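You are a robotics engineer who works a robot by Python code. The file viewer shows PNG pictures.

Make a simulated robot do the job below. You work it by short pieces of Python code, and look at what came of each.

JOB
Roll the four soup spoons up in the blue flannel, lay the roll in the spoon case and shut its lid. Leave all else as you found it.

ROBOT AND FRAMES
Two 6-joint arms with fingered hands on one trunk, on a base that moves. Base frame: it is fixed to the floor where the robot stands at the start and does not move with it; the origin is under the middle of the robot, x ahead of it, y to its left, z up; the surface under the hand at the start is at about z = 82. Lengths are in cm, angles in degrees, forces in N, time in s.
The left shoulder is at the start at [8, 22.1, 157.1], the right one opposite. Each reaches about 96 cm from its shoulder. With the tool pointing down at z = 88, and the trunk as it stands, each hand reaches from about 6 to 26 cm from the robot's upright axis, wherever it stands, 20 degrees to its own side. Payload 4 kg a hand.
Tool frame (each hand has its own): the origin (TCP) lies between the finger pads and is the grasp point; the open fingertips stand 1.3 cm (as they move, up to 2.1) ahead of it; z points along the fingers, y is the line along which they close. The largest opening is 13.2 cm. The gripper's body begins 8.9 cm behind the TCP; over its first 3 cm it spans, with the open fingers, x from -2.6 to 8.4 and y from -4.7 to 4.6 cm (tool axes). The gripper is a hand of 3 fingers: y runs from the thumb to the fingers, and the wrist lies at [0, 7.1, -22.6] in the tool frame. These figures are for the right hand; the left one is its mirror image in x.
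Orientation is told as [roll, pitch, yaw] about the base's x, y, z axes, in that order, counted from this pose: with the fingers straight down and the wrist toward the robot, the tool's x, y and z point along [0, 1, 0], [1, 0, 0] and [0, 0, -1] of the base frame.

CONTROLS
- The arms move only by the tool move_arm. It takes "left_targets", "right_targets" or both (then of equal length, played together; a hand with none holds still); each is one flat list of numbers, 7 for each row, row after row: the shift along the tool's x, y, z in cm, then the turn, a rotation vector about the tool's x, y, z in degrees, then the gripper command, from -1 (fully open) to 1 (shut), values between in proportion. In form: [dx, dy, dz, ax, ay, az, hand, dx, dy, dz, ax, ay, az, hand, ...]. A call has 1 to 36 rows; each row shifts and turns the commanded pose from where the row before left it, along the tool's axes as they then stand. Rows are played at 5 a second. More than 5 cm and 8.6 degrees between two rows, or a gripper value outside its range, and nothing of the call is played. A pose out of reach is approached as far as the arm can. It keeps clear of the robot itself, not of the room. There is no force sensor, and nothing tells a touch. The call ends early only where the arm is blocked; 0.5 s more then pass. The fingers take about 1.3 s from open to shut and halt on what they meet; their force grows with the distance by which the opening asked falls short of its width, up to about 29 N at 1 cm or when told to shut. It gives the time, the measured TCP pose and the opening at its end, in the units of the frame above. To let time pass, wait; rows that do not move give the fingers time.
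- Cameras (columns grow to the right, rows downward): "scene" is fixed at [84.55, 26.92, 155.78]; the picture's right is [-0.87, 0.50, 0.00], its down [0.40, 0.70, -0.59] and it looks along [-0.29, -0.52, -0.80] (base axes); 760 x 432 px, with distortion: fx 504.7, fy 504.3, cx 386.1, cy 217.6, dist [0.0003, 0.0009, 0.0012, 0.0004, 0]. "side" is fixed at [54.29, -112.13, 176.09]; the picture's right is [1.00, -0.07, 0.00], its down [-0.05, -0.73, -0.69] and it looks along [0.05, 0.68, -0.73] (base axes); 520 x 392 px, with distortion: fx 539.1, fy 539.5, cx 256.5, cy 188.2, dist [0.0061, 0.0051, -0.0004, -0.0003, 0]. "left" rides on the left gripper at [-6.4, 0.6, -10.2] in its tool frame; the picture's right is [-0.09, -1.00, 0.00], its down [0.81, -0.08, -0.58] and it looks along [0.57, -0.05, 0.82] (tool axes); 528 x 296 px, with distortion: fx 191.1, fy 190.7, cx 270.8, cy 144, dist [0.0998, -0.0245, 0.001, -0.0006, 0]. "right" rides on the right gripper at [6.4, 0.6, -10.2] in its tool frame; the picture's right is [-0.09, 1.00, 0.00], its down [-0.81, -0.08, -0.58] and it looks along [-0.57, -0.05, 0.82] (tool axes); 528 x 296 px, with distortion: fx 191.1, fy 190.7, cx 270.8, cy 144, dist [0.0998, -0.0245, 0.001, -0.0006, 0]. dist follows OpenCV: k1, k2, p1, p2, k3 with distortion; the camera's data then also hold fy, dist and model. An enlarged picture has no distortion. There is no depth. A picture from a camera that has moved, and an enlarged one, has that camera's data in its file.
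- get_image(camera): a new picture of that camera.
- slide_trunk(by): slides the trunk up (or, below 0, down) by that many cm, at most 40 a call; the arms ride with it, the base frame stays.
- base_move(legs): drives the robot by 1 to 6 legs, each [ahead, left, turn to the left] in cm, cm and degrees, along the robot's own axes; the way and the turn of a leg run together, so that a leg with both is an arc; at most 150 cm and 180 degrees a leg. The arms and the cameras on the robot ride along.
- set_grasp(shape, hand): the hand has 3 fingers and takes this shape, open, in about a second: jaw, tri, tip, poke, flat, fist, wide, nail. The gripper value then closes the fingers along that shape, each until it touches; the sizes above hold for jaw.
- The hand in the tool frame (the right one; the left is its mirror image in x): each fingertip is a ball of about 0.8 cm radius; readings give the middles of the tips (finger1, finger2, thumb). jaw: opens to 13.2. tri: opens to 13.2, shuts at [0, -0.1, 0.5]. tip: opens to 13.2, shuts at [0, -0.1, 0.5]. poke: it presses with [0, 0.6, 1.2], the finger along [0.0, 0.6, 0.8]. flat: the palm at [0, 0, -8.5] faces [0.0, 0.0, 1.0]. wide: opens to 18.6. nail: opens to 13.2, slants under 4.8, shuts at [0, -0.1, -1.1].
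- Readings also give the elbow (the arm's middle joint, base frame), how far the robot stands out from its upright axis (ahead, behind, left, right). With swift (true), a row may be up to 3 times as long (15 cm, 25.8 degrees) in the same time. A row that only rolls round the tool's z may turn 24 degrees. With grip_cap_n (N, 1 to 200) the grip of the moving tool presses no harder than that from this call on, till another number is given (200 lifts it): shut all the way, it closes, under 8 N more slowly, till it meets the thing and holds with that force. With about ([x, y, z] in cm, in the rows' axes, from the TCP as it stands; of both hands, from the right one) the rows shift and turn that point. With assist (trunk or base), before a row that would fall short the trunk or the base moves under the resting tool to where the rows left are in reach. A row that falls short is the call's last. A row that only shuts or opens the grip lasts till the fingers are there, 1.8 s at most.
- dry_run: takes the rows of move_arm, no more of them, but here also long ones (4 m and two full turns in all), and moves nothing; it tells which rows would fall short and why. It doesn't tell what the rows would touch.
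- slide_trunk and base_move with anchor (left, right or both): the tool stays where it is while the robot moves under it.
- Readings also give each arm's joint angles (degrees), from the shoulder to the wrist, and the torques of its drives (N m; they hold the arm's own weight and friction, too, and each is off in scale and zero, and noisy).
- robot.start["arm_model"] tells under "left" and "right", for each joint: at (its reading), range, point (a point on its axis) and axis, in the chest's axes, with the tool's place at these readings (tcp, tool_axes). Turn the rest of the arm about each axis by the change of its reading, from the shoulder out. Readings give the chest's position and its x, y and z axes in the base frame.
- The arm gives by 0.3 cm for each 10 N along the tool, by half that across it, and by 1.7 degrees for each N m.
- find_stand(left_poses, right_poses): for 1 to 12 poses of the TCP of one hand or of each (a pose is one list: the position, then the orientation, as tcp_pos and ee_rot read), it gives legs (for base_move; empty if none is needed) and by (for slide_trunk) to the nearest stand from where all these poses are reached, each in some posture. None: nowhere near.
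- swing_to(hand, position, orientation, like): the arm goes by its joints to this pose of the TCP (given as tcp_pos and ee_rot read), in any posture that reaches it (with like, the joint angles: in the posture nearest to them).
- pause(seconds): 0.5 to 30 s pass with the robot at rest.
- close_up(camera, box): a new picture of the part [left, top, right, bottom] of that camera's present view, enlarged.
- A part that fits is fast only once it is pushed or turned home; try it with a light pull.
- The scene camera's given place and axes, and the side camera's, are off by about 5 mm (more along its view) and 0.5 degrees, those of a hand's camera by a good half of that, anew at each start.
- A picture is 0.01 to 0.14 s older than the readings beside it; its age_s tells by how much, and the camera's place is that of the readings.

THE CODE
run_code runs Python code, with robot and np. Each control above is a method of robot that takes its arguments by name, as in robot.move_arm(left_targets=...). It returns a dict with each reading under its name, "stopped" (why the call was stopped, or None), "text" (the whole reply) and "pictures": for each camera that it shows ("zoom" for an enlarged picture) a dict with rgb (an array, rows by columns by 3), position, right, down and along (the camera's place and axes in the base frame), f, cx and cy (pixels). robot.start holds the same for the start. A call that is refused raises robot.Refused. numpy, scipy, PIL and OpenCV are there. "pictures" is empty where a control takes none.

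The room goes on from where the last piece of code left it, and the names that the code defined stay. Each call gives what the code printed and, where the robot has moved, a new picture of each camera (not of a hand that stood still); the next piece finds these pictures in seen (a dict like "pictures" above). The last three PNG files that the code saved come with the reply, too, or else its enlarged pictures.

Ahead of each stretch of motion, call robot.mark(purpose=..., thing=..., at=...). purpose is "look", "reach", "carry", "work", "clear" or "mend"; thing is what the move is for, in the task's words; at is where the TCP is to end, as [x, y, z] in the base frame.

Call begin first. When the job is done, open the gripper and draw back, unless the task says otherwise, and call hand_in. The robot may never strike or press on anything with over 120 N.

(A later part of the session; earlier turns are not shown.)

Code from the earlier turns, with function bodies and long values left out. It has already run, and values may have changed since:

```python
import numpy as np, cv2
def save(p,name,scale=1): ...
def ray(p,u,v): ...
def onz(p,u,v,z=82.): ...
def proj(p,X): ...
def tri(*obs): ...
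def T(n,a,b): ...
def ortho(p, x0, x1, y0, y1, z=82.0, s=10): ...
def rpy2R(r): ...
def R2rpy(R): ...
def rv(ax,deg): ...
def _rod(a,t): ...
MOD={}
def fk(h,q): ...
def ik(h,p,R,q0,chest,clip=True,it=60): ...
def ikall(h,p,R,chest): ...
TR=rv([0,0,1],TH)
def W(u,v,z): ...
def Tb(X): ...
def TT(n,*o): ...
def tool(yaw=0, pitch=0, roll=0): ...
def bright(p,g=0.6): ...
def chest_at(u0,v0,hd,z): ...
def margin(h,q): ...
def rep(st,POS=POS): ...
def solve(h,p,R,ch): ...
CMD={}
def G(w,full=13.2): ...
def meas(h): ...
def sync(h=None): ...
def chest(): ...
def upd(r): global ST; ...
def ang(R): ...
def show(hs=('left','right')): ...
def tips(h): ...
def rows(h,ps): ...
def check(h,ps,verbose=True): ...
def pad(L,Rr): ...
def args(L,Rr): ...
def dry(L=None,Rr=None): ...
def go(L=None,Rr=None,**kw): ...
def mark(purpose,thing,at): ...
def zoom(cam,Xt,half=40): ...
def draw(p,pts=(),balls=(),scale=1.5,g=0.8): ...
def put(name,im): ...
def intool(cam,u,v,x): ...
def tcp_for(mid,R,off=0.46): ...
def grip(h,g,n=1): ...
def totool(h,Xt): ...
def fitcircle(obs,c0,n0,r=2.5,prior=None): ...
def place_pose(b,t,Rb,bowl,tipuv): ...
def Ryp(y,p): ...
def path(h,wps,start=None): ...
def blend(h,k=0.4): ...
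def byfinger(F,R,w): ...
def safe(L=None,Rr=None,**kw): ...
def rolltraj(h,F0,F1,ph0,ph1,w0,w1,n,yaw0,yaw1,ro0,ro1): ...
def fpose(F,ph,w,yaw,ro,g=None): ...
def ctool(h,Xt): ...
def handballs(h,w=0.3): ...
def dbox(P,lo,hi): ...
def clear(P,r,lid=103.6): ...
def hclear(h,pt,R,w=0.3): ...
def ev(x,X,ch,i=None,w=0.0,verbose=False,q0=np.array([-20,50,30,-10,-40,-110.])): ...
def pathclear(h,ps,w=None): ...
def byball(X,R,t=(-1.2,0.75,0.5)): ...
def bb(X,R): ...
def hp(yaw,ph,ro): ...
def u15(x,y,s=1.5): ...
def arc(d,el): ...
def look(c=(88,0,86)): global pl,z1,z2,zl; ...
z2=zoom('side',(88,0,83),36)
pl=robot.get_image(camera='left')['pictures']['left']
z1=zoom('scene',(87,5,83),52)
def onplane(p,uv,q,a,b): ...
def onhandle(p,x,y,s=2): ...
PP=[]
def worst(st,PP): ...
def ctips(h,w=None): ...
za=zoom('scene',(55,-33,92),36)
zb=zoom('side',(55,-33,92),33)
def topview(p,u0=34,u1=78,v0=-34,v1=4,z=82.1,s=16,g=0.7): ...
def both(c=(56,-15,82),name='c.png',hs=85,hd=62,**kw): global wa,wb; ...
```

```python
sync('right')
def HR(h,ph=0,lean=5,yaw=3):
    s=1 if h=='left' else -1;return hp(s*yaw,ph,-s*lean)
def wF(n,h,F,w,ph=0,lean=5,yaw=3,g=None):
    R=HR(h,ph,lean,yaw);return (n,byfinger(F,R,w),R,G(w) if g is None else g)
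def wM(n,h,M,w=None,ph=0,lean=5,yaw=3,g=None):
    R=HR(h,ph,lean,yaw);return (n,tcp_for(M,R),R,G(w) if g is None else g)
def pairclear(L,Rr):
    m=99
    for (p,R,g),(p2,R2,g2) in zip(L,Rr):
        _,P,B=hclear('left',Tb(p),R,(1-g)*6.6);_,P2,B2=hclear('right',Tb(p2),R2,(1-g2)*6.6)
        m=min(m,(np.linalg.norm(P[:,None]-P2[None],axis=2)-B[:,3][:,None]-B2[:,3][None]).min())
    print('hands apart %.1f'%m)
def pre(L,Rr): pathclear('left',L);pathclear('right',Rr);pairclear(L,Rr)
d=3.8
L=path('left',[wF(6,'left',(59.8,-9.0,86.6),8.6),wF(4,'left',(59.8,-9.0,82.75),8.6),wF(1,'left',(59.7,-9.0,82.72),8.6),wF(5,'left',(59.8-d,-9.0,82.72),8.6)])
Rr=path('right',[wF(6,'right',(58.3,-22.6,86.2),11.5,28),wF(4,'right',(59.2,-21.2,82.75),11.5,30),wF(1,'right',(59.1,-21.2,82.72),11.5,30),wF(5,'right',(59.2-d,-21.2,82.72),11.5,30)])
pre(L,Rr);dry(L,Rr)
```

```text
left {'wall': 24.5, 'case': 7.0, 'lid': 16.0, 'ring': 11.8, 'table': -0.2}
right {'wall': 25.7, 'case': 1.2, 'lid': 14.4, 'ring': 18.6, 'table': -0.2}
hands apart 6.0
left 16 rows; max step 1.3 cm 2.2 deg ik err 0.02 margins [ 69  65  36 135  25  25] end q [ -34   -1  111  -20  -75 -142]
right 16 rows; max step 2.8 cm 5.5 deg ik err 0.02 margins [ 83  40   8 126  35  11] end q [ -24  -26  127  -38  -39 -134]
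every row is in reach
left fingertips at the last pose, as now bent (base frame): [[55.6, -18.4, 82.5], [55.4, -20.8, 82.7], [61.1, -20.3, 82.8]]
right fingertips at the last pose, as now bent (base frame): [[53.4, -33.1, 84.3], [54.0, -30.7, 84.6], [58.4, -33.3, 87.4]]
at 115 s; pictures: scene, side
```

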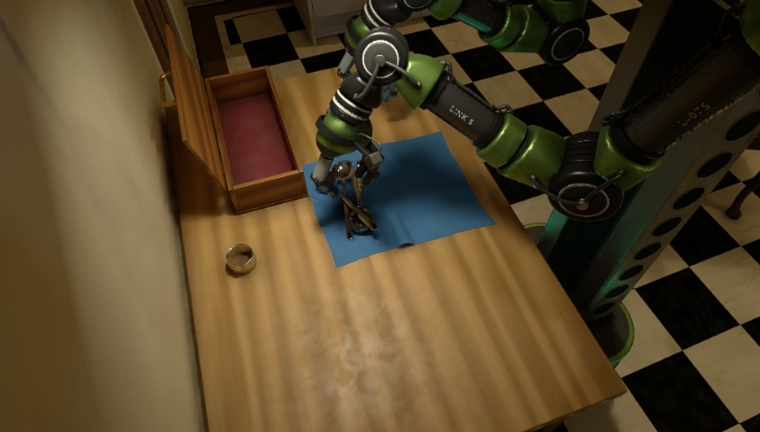

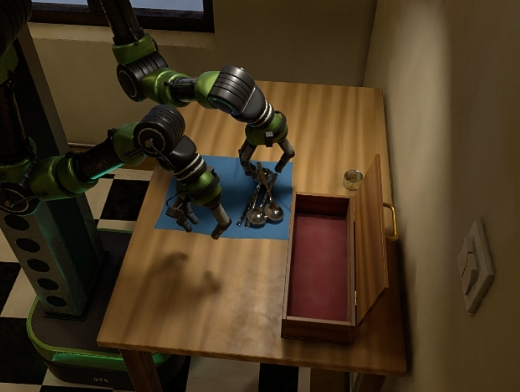

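```python
mark('work','blue flannel',Tb(L[-1][0]))
r=go(L,Rr,grip_cap_n=8)
def look2(c=(58,-15,84),hs=60,hd=48,balls=False):
    global z1,z2,pl,pr_
    z1=zoom('scene',c,hs);z2=zoom('side',c,hd)
    pl=robot.get_image(camera='left')['pictures']['left'];pr_=robot.get_image(camera='right')['pictures']['right']
    b=np.vstack([ctips('left'),ctips('right')]) if balls else ()
    put('a.png',draw(z1,g=0.65,balls=b));put('b.png',draw(z2,scale=2,g=0.65,balls=b));put('c.png',np.vstack([draw(pl,scale=2,g=0.6),draw(pr_,scale=2,g=0.6)]))
look2()
```

```text
["left joints allow a turn about the tool's z of: [20.0, -60.0]", "right joints allow a turn about the tool's z of: [110.0, -10.0]"]
left tab [60.97 -8.81 83.43] err [-0.12 -0.12  0.21] 0.7deg w 8.66 q [ -34   -1  112  -20  -76 -142] tips [[-1.24, 5.14, 0.52], [1.27, 5.08, 0.58], [-0.05, -5.15, 0.29]]
right tab [ 60.84 -21.55  86.7 ] err [0.04 0.26 0.29] 0.4deg w 11.57 q [ -24  -26  127  -38  -40 -134] tips [[1.22, 6.33, 0.6], [-1.22, 6.56, 0.5], [-0.03, -6.76, 0.4]]
t 119.1
at 119 s; pictures: scene, right, left, side, a.png, b.png, c.png
```

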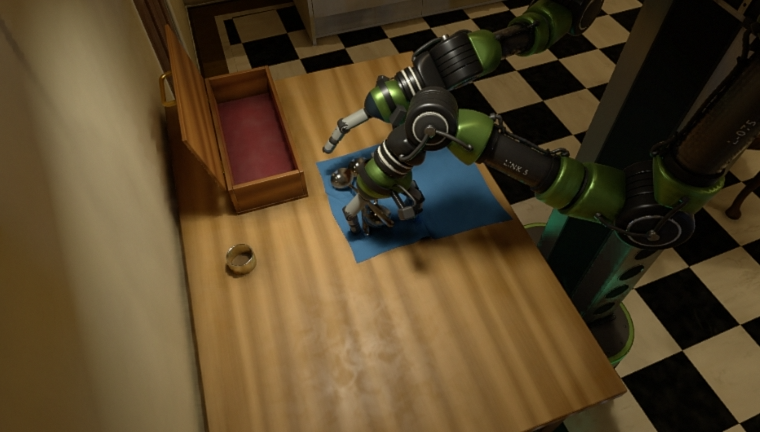

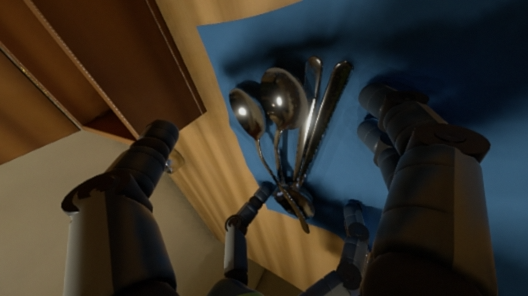

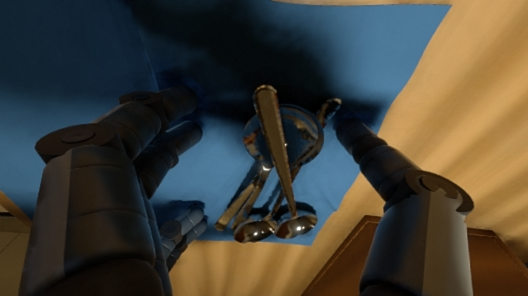

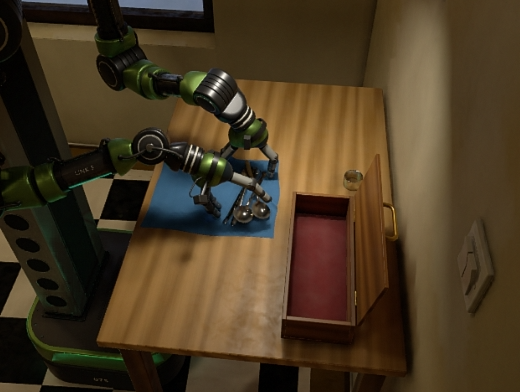

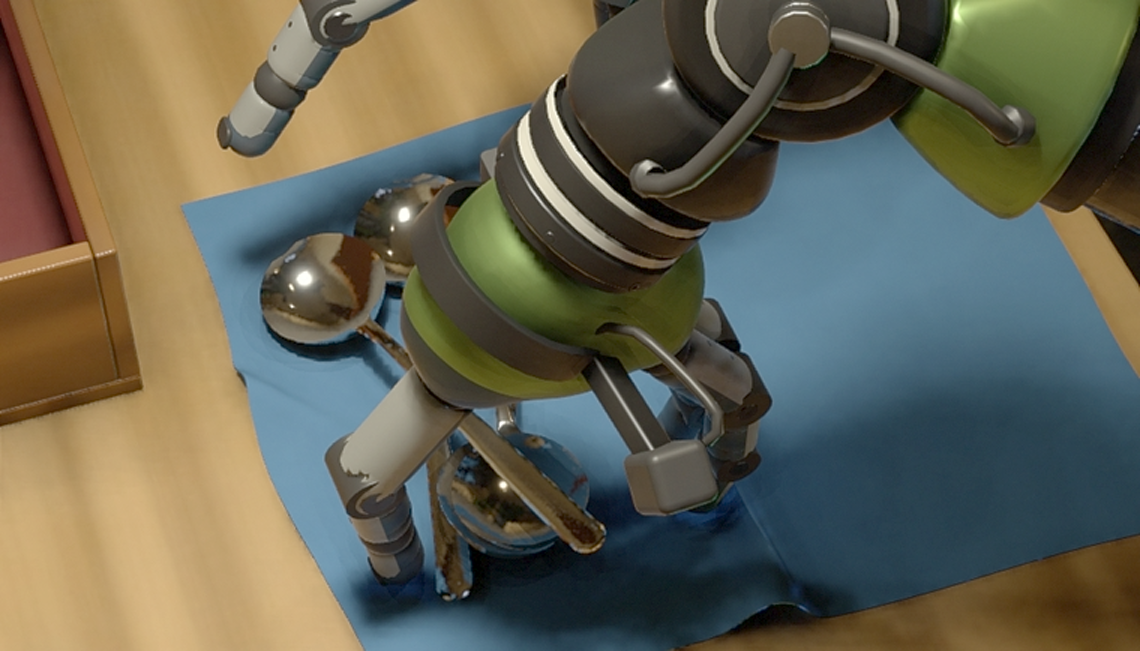

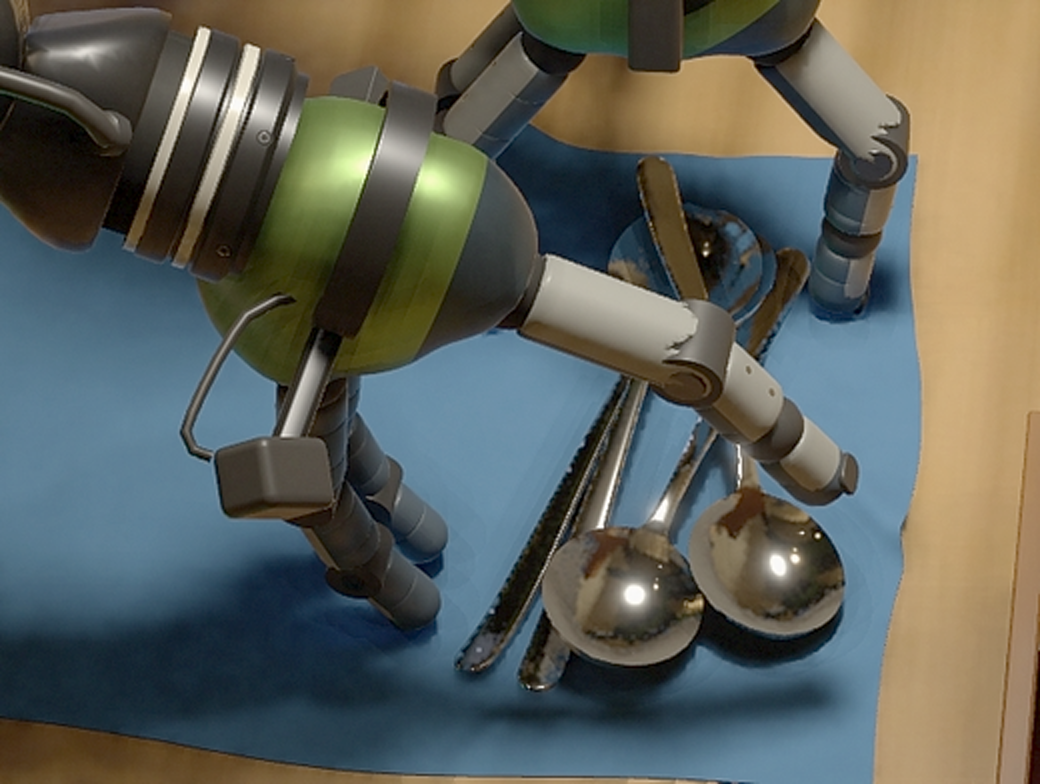

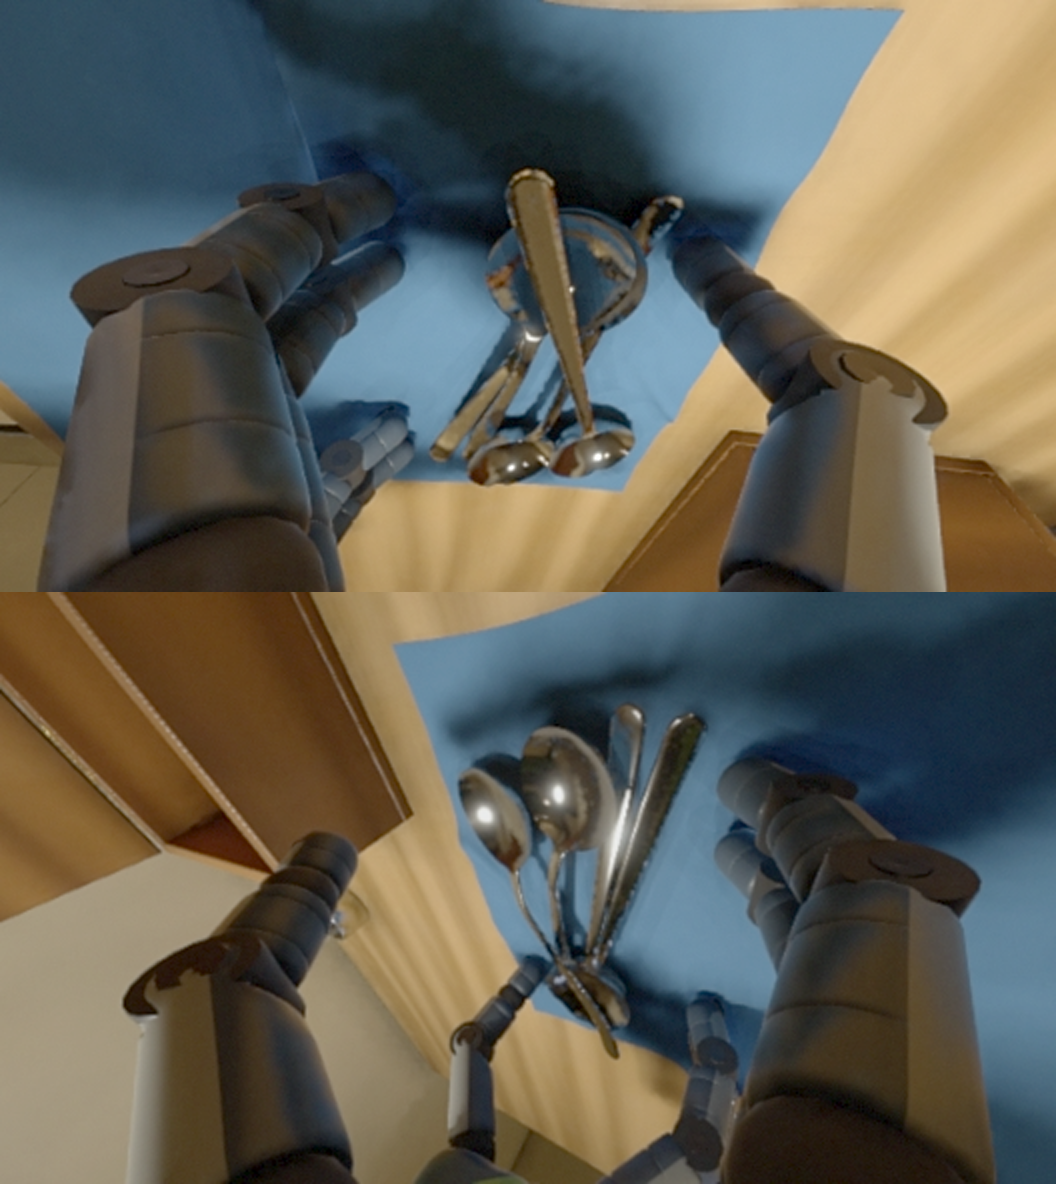

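```python
blend('right',0.3);CMD['right']=(CMD['right'][0]-[0,0,0.08],*CMD['right'][1:])
L=path('left',[wM(5,'left',(61.1,-8.9,83.2),8.6),wM(8,'left',(61.1,-9.1,83.15),4.6),(1,None,None,None)])
Rr=path('right',[wF(5,'right',(55.6,-21.4,83.25),11.5,0,5,-3),wF(8,'right',(57.1,-21.5,83.15),4.9,0,5,-3),(1,None,None,None)])
pre(L,Rr)
mark('work','four soup spoons',Tb(Rr[-1][0]))
r=safe(L,Rr,grip_cap_n=8)
look2()
```

```text
left {'wall': 28.3, 'case': 10.6, 'lid': 19.9, 'ring': 15.5, 'table': -0.2}
right {'wall': 26.4, 'case': 1.9, 'lid': 15.2, 'ring': 18.0, 'table': -0.2}
hands apart 3.1
left 14 rows; max step 0.1 cm 0.0 deg ik err 0.02 margins [ 72  65  36 143  39  30] end q [ -35   -1  111  -21  -76 -141]
right 14 rows; max step 0.8 cm 6.2 deg ik err 0.02 margins [ 87  43  20 138  44   4] end q [ -13  -10  121   -3  -71 -168]
["left joints allow a turn about the tool's z of: [20.0, -60.0]", "right joints allow a turn about the tool's z of: [80.0, 0.0]"]
left tab [60.94 -9.22 83.53] err [-0.16 -0.16 -0.08] 0.4deg w 4.6 q [ -35   -1  112  -21  -76 -141] tips [[-1.12, 2.99, 0.45], [1.23, 3.12, 0.57], [-0.04, -3.21, 0.47]]
right tab [ 60.51 -21.46  83.57] err [ 0.16 -0.08 -0.08] 0.7deg w 5.14 q [ -13  -11  121   -3  -70 -168] tips [[1.15, 3.21, 0.49], [-1.22, 3.16, 0.49], [0.05, -3.58, 0.47]]
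t 123.8
at 124 s; pictures: scene, right, left, side, a.png, b.png, c.png
```

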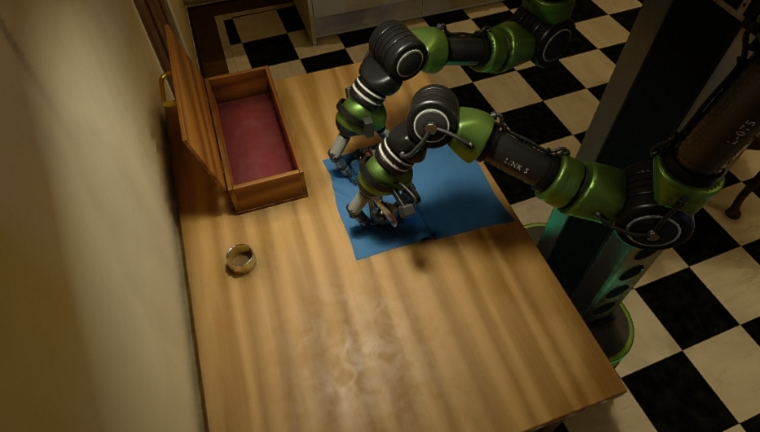

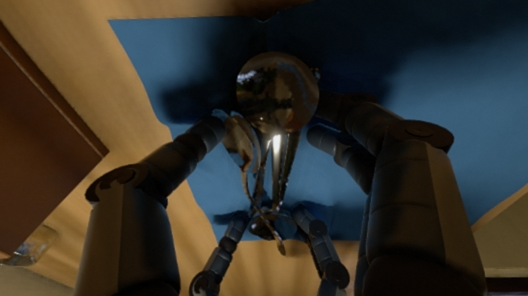

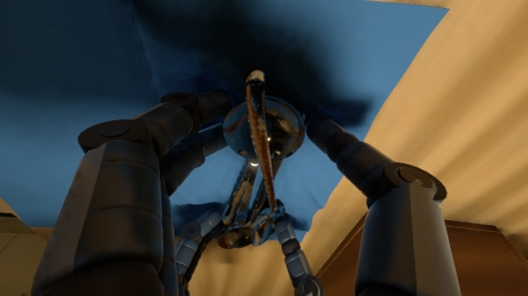

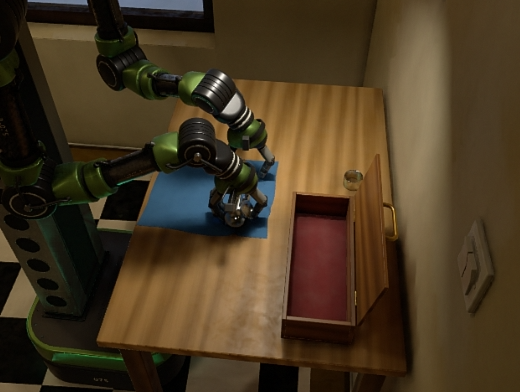

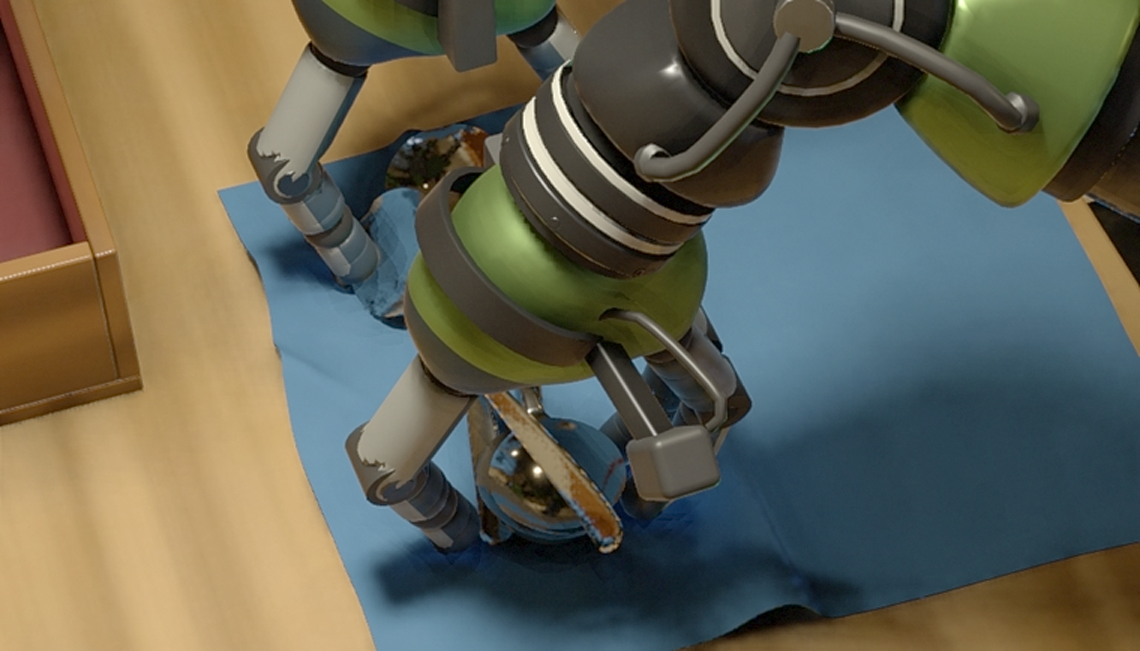

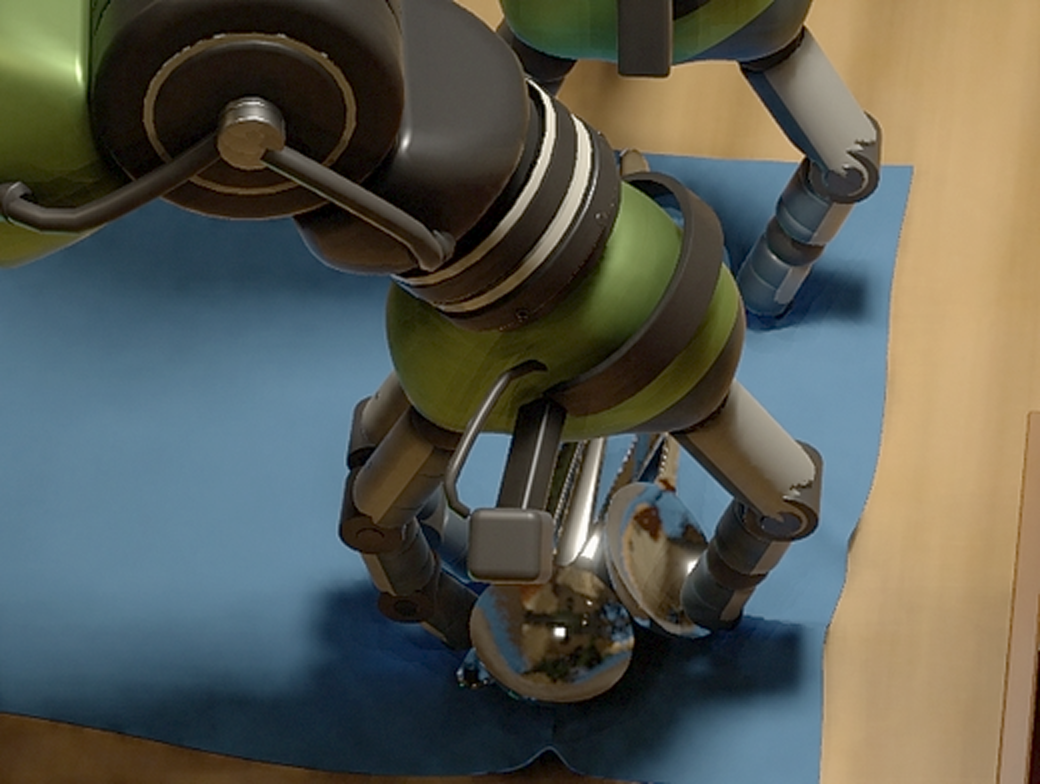

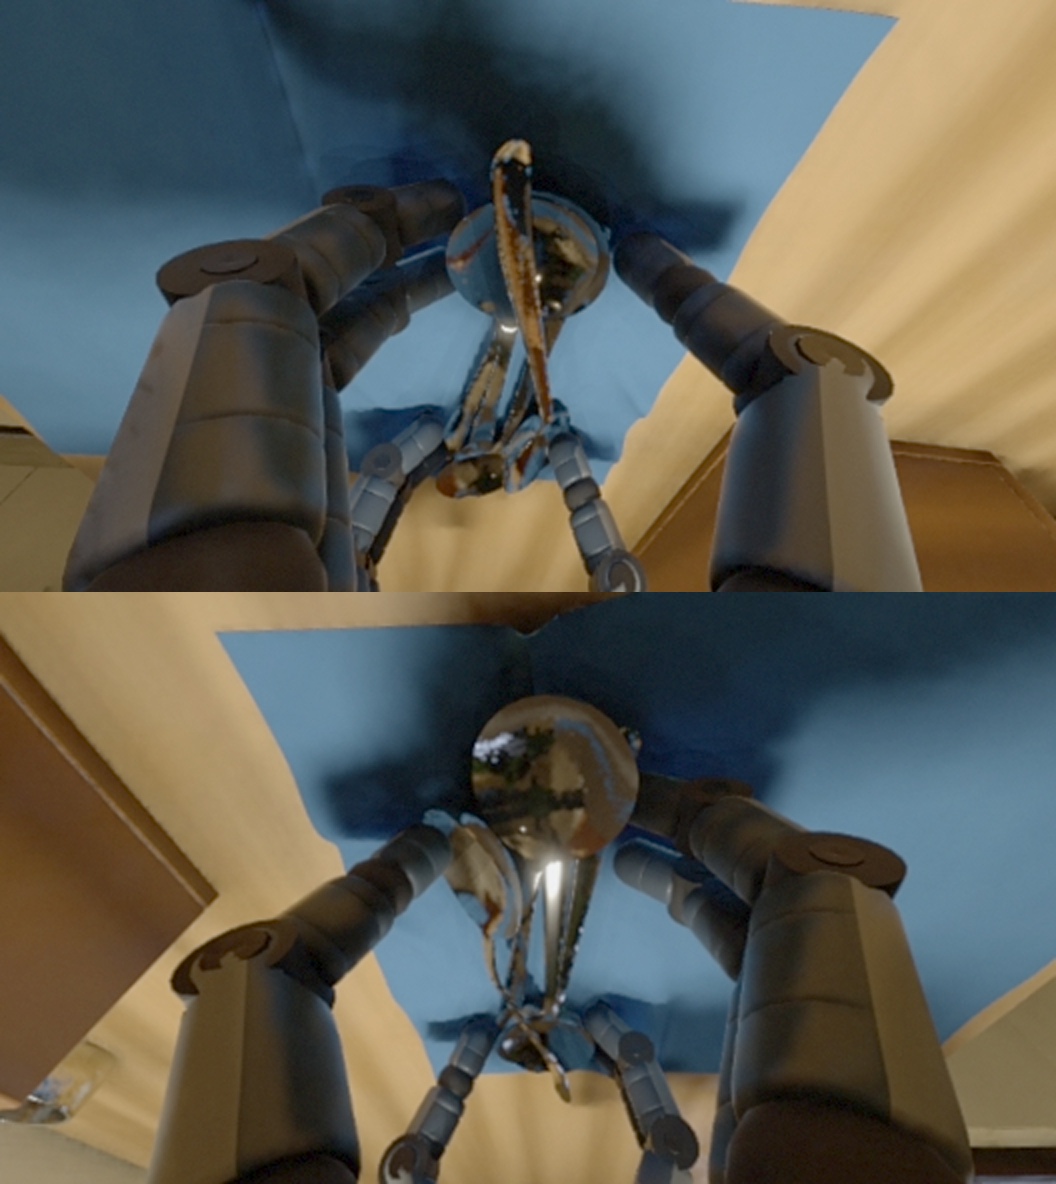

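```python
za=robot.close_up(camera='right',box=[170,30,370,230])['pictures']['zoom']
zb=zoom('side',(60.5,-21,84),24)
zc=robot.close_up(camera='left',box=[170,60,370,260])['pictures']['zoom']
put('a.png',draw(za,scale=2,g=0.5));put('b.png',draw(zb,scale=2,g=0.6,balls=tips('right')));put('c.png',draw(zc,scale=2,g=0.5))
print(tips('right'),tips('left'))
```

```text
[[ 57.36 -22.71  82.95]
 [ 57.29 -20.35  83.18]
 [ 64.09 -21.29  83.12]] [[ 57.89  -8.3   83.  ]
 [ 57.89 -10.66  83.07]
 [ 64.14  -9.04  83.05]]
at 126 s; pictures: a.png, b.png, c.png
```

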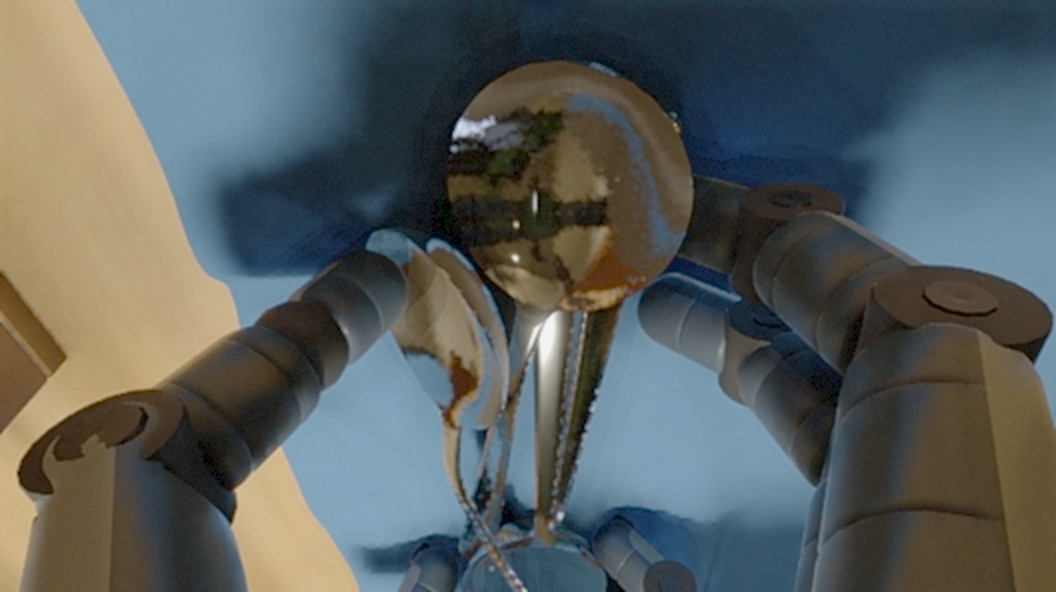

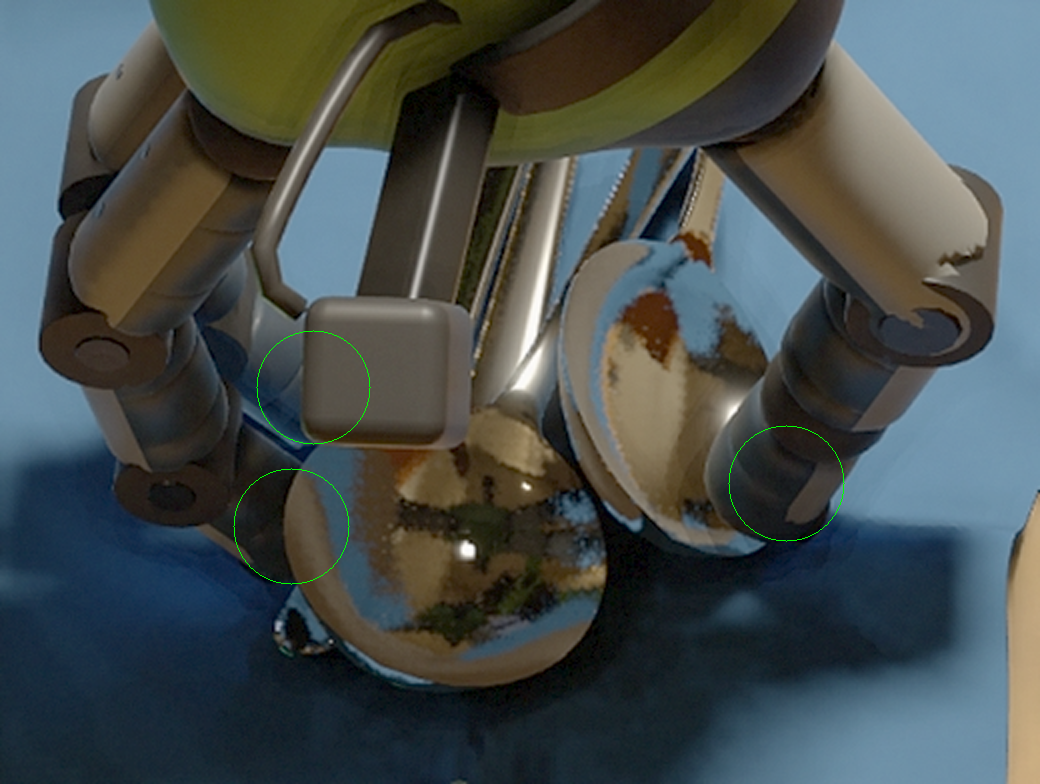

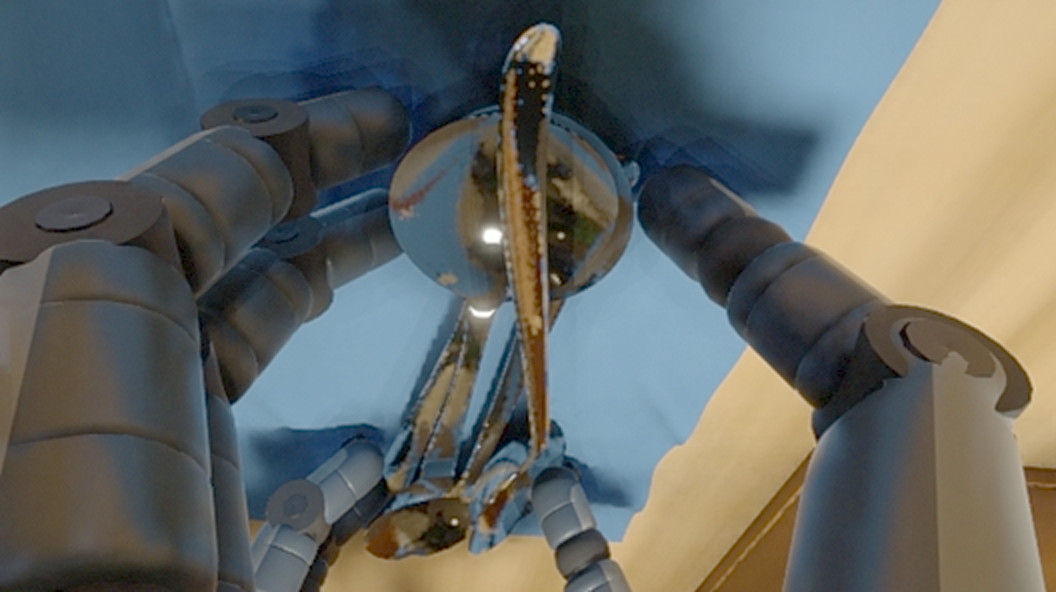

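```python
TT('B centre',(za,*u15(570,187,2)),(zb,*u15(445,547,2)))
TT('B junction',(za,*u15(537,312,2)),(zb,*u15(520,400,2)))
TT('D junction',(za,*u15(452,415,2)),(zb,*u15(697,255,2)))
TT('B centre sc',(z1,*u15(440,168)),(zb,*u15(445,547,2)))
for z in (83.3,83.8,84.3): print(z,Tb(onz(zb,*u15(445,547,2),z)),Tb(onz(zb,*u15(697,255,2),z)),Tb(onz(zb,*u15(680,400,2),z)))
both(c=(56,-15,82))
```

```text
B centre base [ 54.14 -35.85  85.81] table [ 59.81 -25.28  85.81] [0.17, 0.17]
B junction base [ 55.28 -32.48  84.45] table [ 60.31 -21.76  84.45] [0.34, 0.34]
D junction base [ 58.15 -28.69  83.08] table [ 62.43 -17.5   83.08] [0.26, 0.26]
B centre sc base [ 54.47 -34.28  83.91] table [ 59.84 -23.68  83.91] [0.16, 0.16]
83.3 [ 59.58 -23.13  83.3 ] [ 62.34 -17.37  83.3 ] [ 62.45 -20.1   83.3 ]
83.8 [ 59.66 -23.55  83.8 ] [ 62.4  -17.81  83.8 ] [ 62.51 -20.53  83.8 ]
84.3 [ 59.74 -23.97  84.3 ] [ 62.47 -18.26  84.3 ] [ 62.57 -20.96  84.3 ]
at 126 s; pictures: c.png
```

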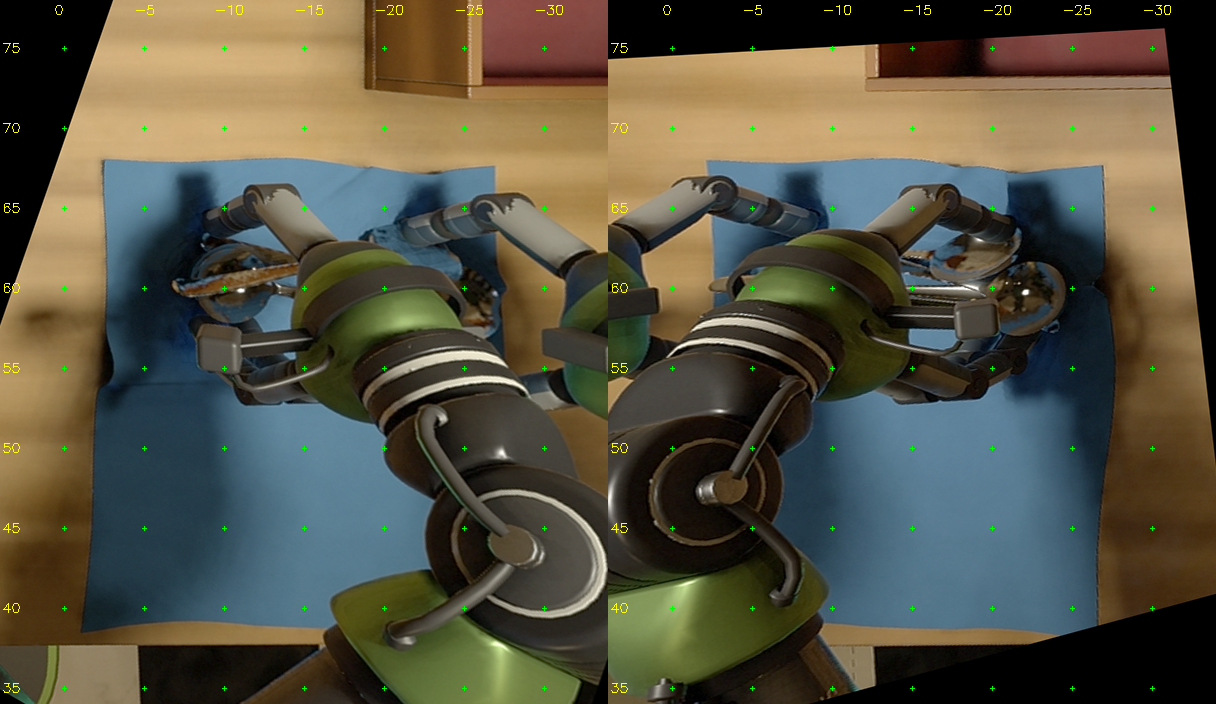

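```python
Rr=path('right',[wF(3,'right',(56.9,-21.5,83.2),4.7,14,7,4),wF(3,'right',(56.7,-21.6,83.25),3.5,23,9,16),wF(3,'right',(56.6,-21.6,83.25),2.2,24,9,27)])
L=grip('left',CMD['left'][2],len(Rr))
pre(L,Rr)
for p,R,g in Rr: print(np.round(Tb(p+R@np.array([0,-(1-g)*3.3-.88,.4])),1))
mark('work','four soup spoons',Tb(Rr[-1][0]))
r=safe(None,Rr)
look2((60,-18,84),50,36)
```

```text
left {'wall': 29.4, 'case': 10.9, 'lid': 20.8, 'ring': 16.6, 'table': 0.2}
right {'wall': 30.5, 'case': 6.0, 'lid': 19.3, 'ring': 21.9, 'table': 0.2}
hands apart 3.4
[ 63.5 -21.4  83.8]
[ 63.3 -21.8  84.3]
[ 63.  -22.1  84.8]
[ 62.5 -22.6  85.1]
[ 61.8 -23.   85.2]
[ 61.2 -23.2  85.3]
[ 60.6 -23.3  85.2]
[ 60.  -23.4  85. ]
[ 59.6 -23.4  84.9]
right 9 rows; max step 0.5 cm 5.5 deg ik err 0.00 margins [ 73  41  20 109  49   8] end q [ -34  -23  124  -55  -66 -106]
["right joints allow a turn about the tool's z of: [60.0, -40.0]"]
right tab [ 57.95 -22.63  84.38] err [ 0.07 -0.16 -0.08] 0.5deg w 2.33 q [ -35  -24  125  -56  -66 -105] tips [[1.16, 1.87, 0.5], [-1.21, 1.97, 0.36], [-0.03, -1.79, 0.37]]
t 128.0
at 128 s; pictures: scene, right, side, a.png, b.png, c.png
```

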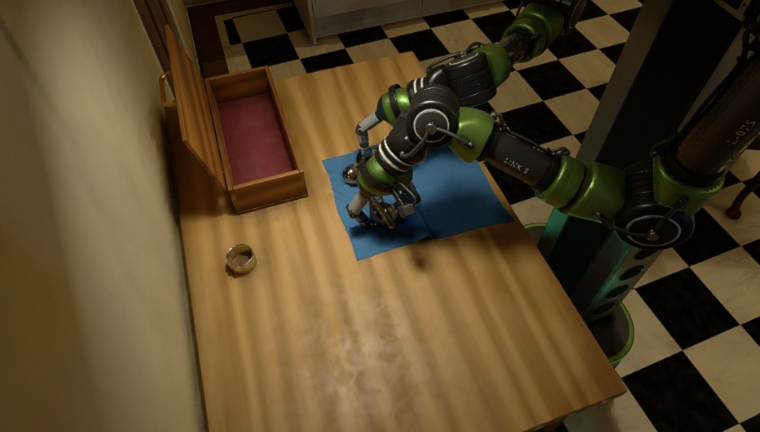

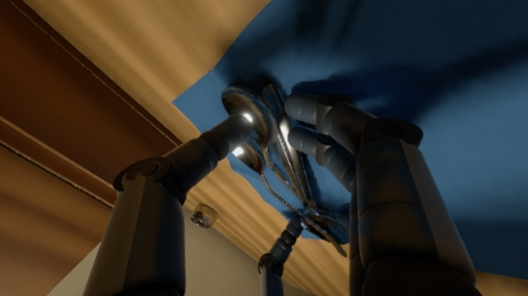

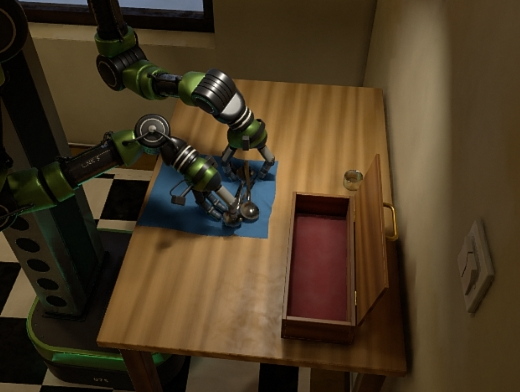

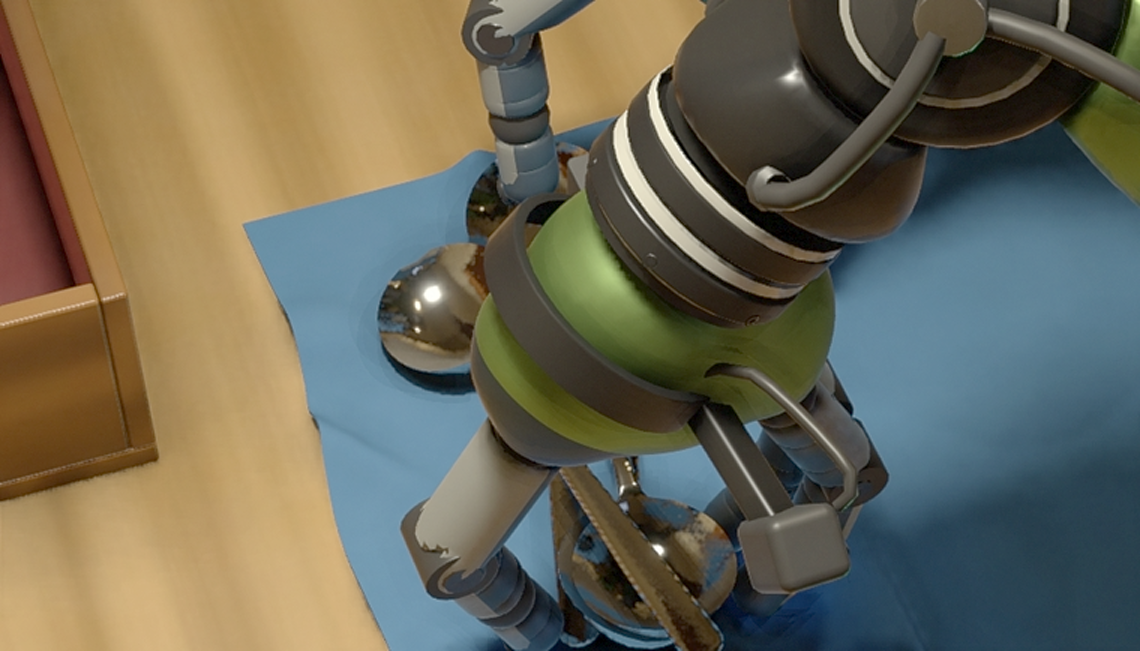

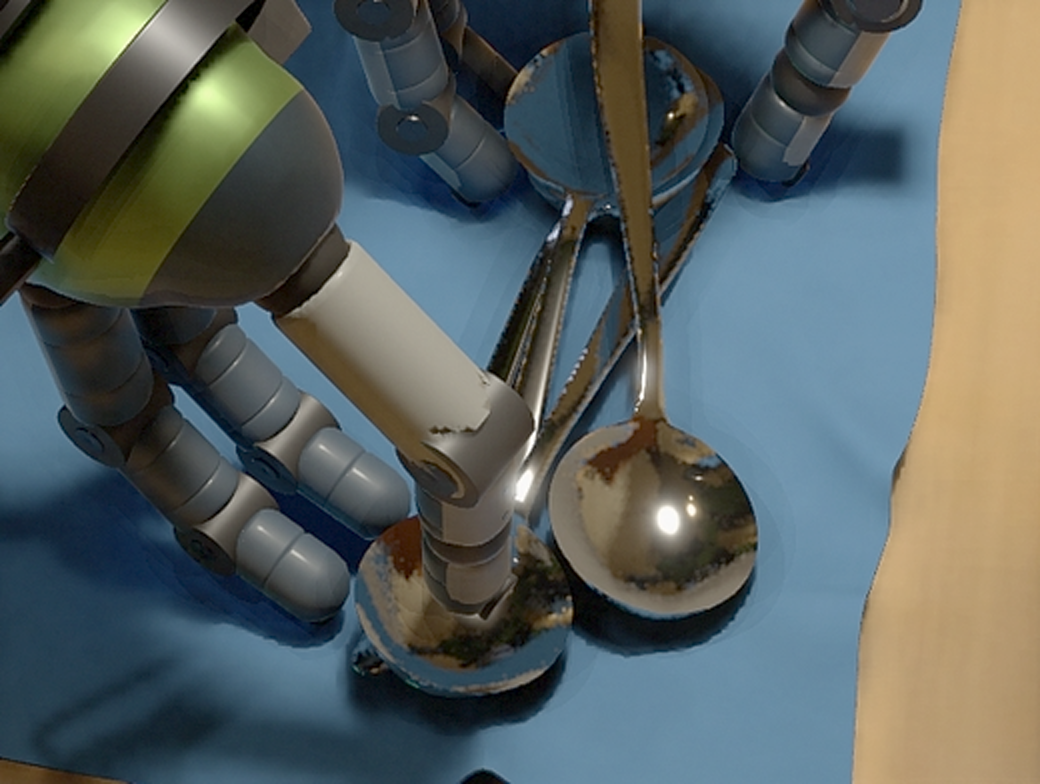

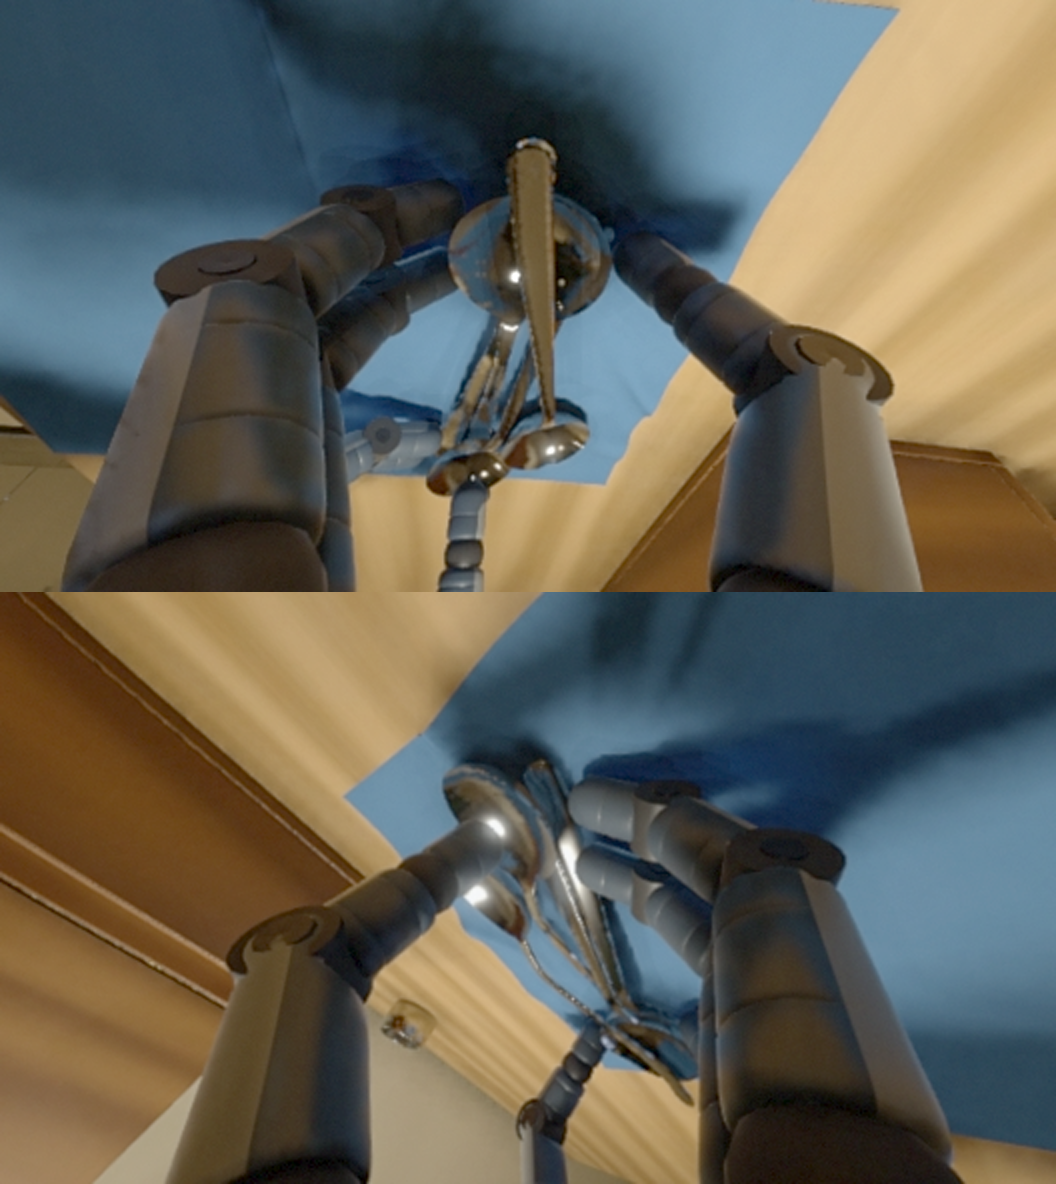

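```python
L=path('left',[wM(4,'left',(61.1,-9.2,83.1),3.7),wM(3,'left',(60.9,-9.1,83.75),3.7)])
mark('carry','four soup spoons',Tb(L[-1][0]))
r=safe(L,None)
look2((60,-16,84),50,40)
```

```text
left 7 rows; max step 0.3 cm 0.0 deg ik err 0.01 margins [ 72  65  35 143  38  30] end q [ -35   -1  112  -21  -77 -142]
["left joints allow a turn about the tool's z of: [20.0, -60.0]"]
left tab [60.5  -9.31 84.13] err [-0.4  -0.25 -0.08] 0.4deg w 3.7 q [ -36   -1  113  -21  -77 -141] tips [[-1.25, 2.72, 0.57], [1.19, 2.71, 0.49], [0.01, -2.86, 0.47]]
t 129.8
at 130 s; pictures: scene, left, side, a.png, b.png, c.png
```

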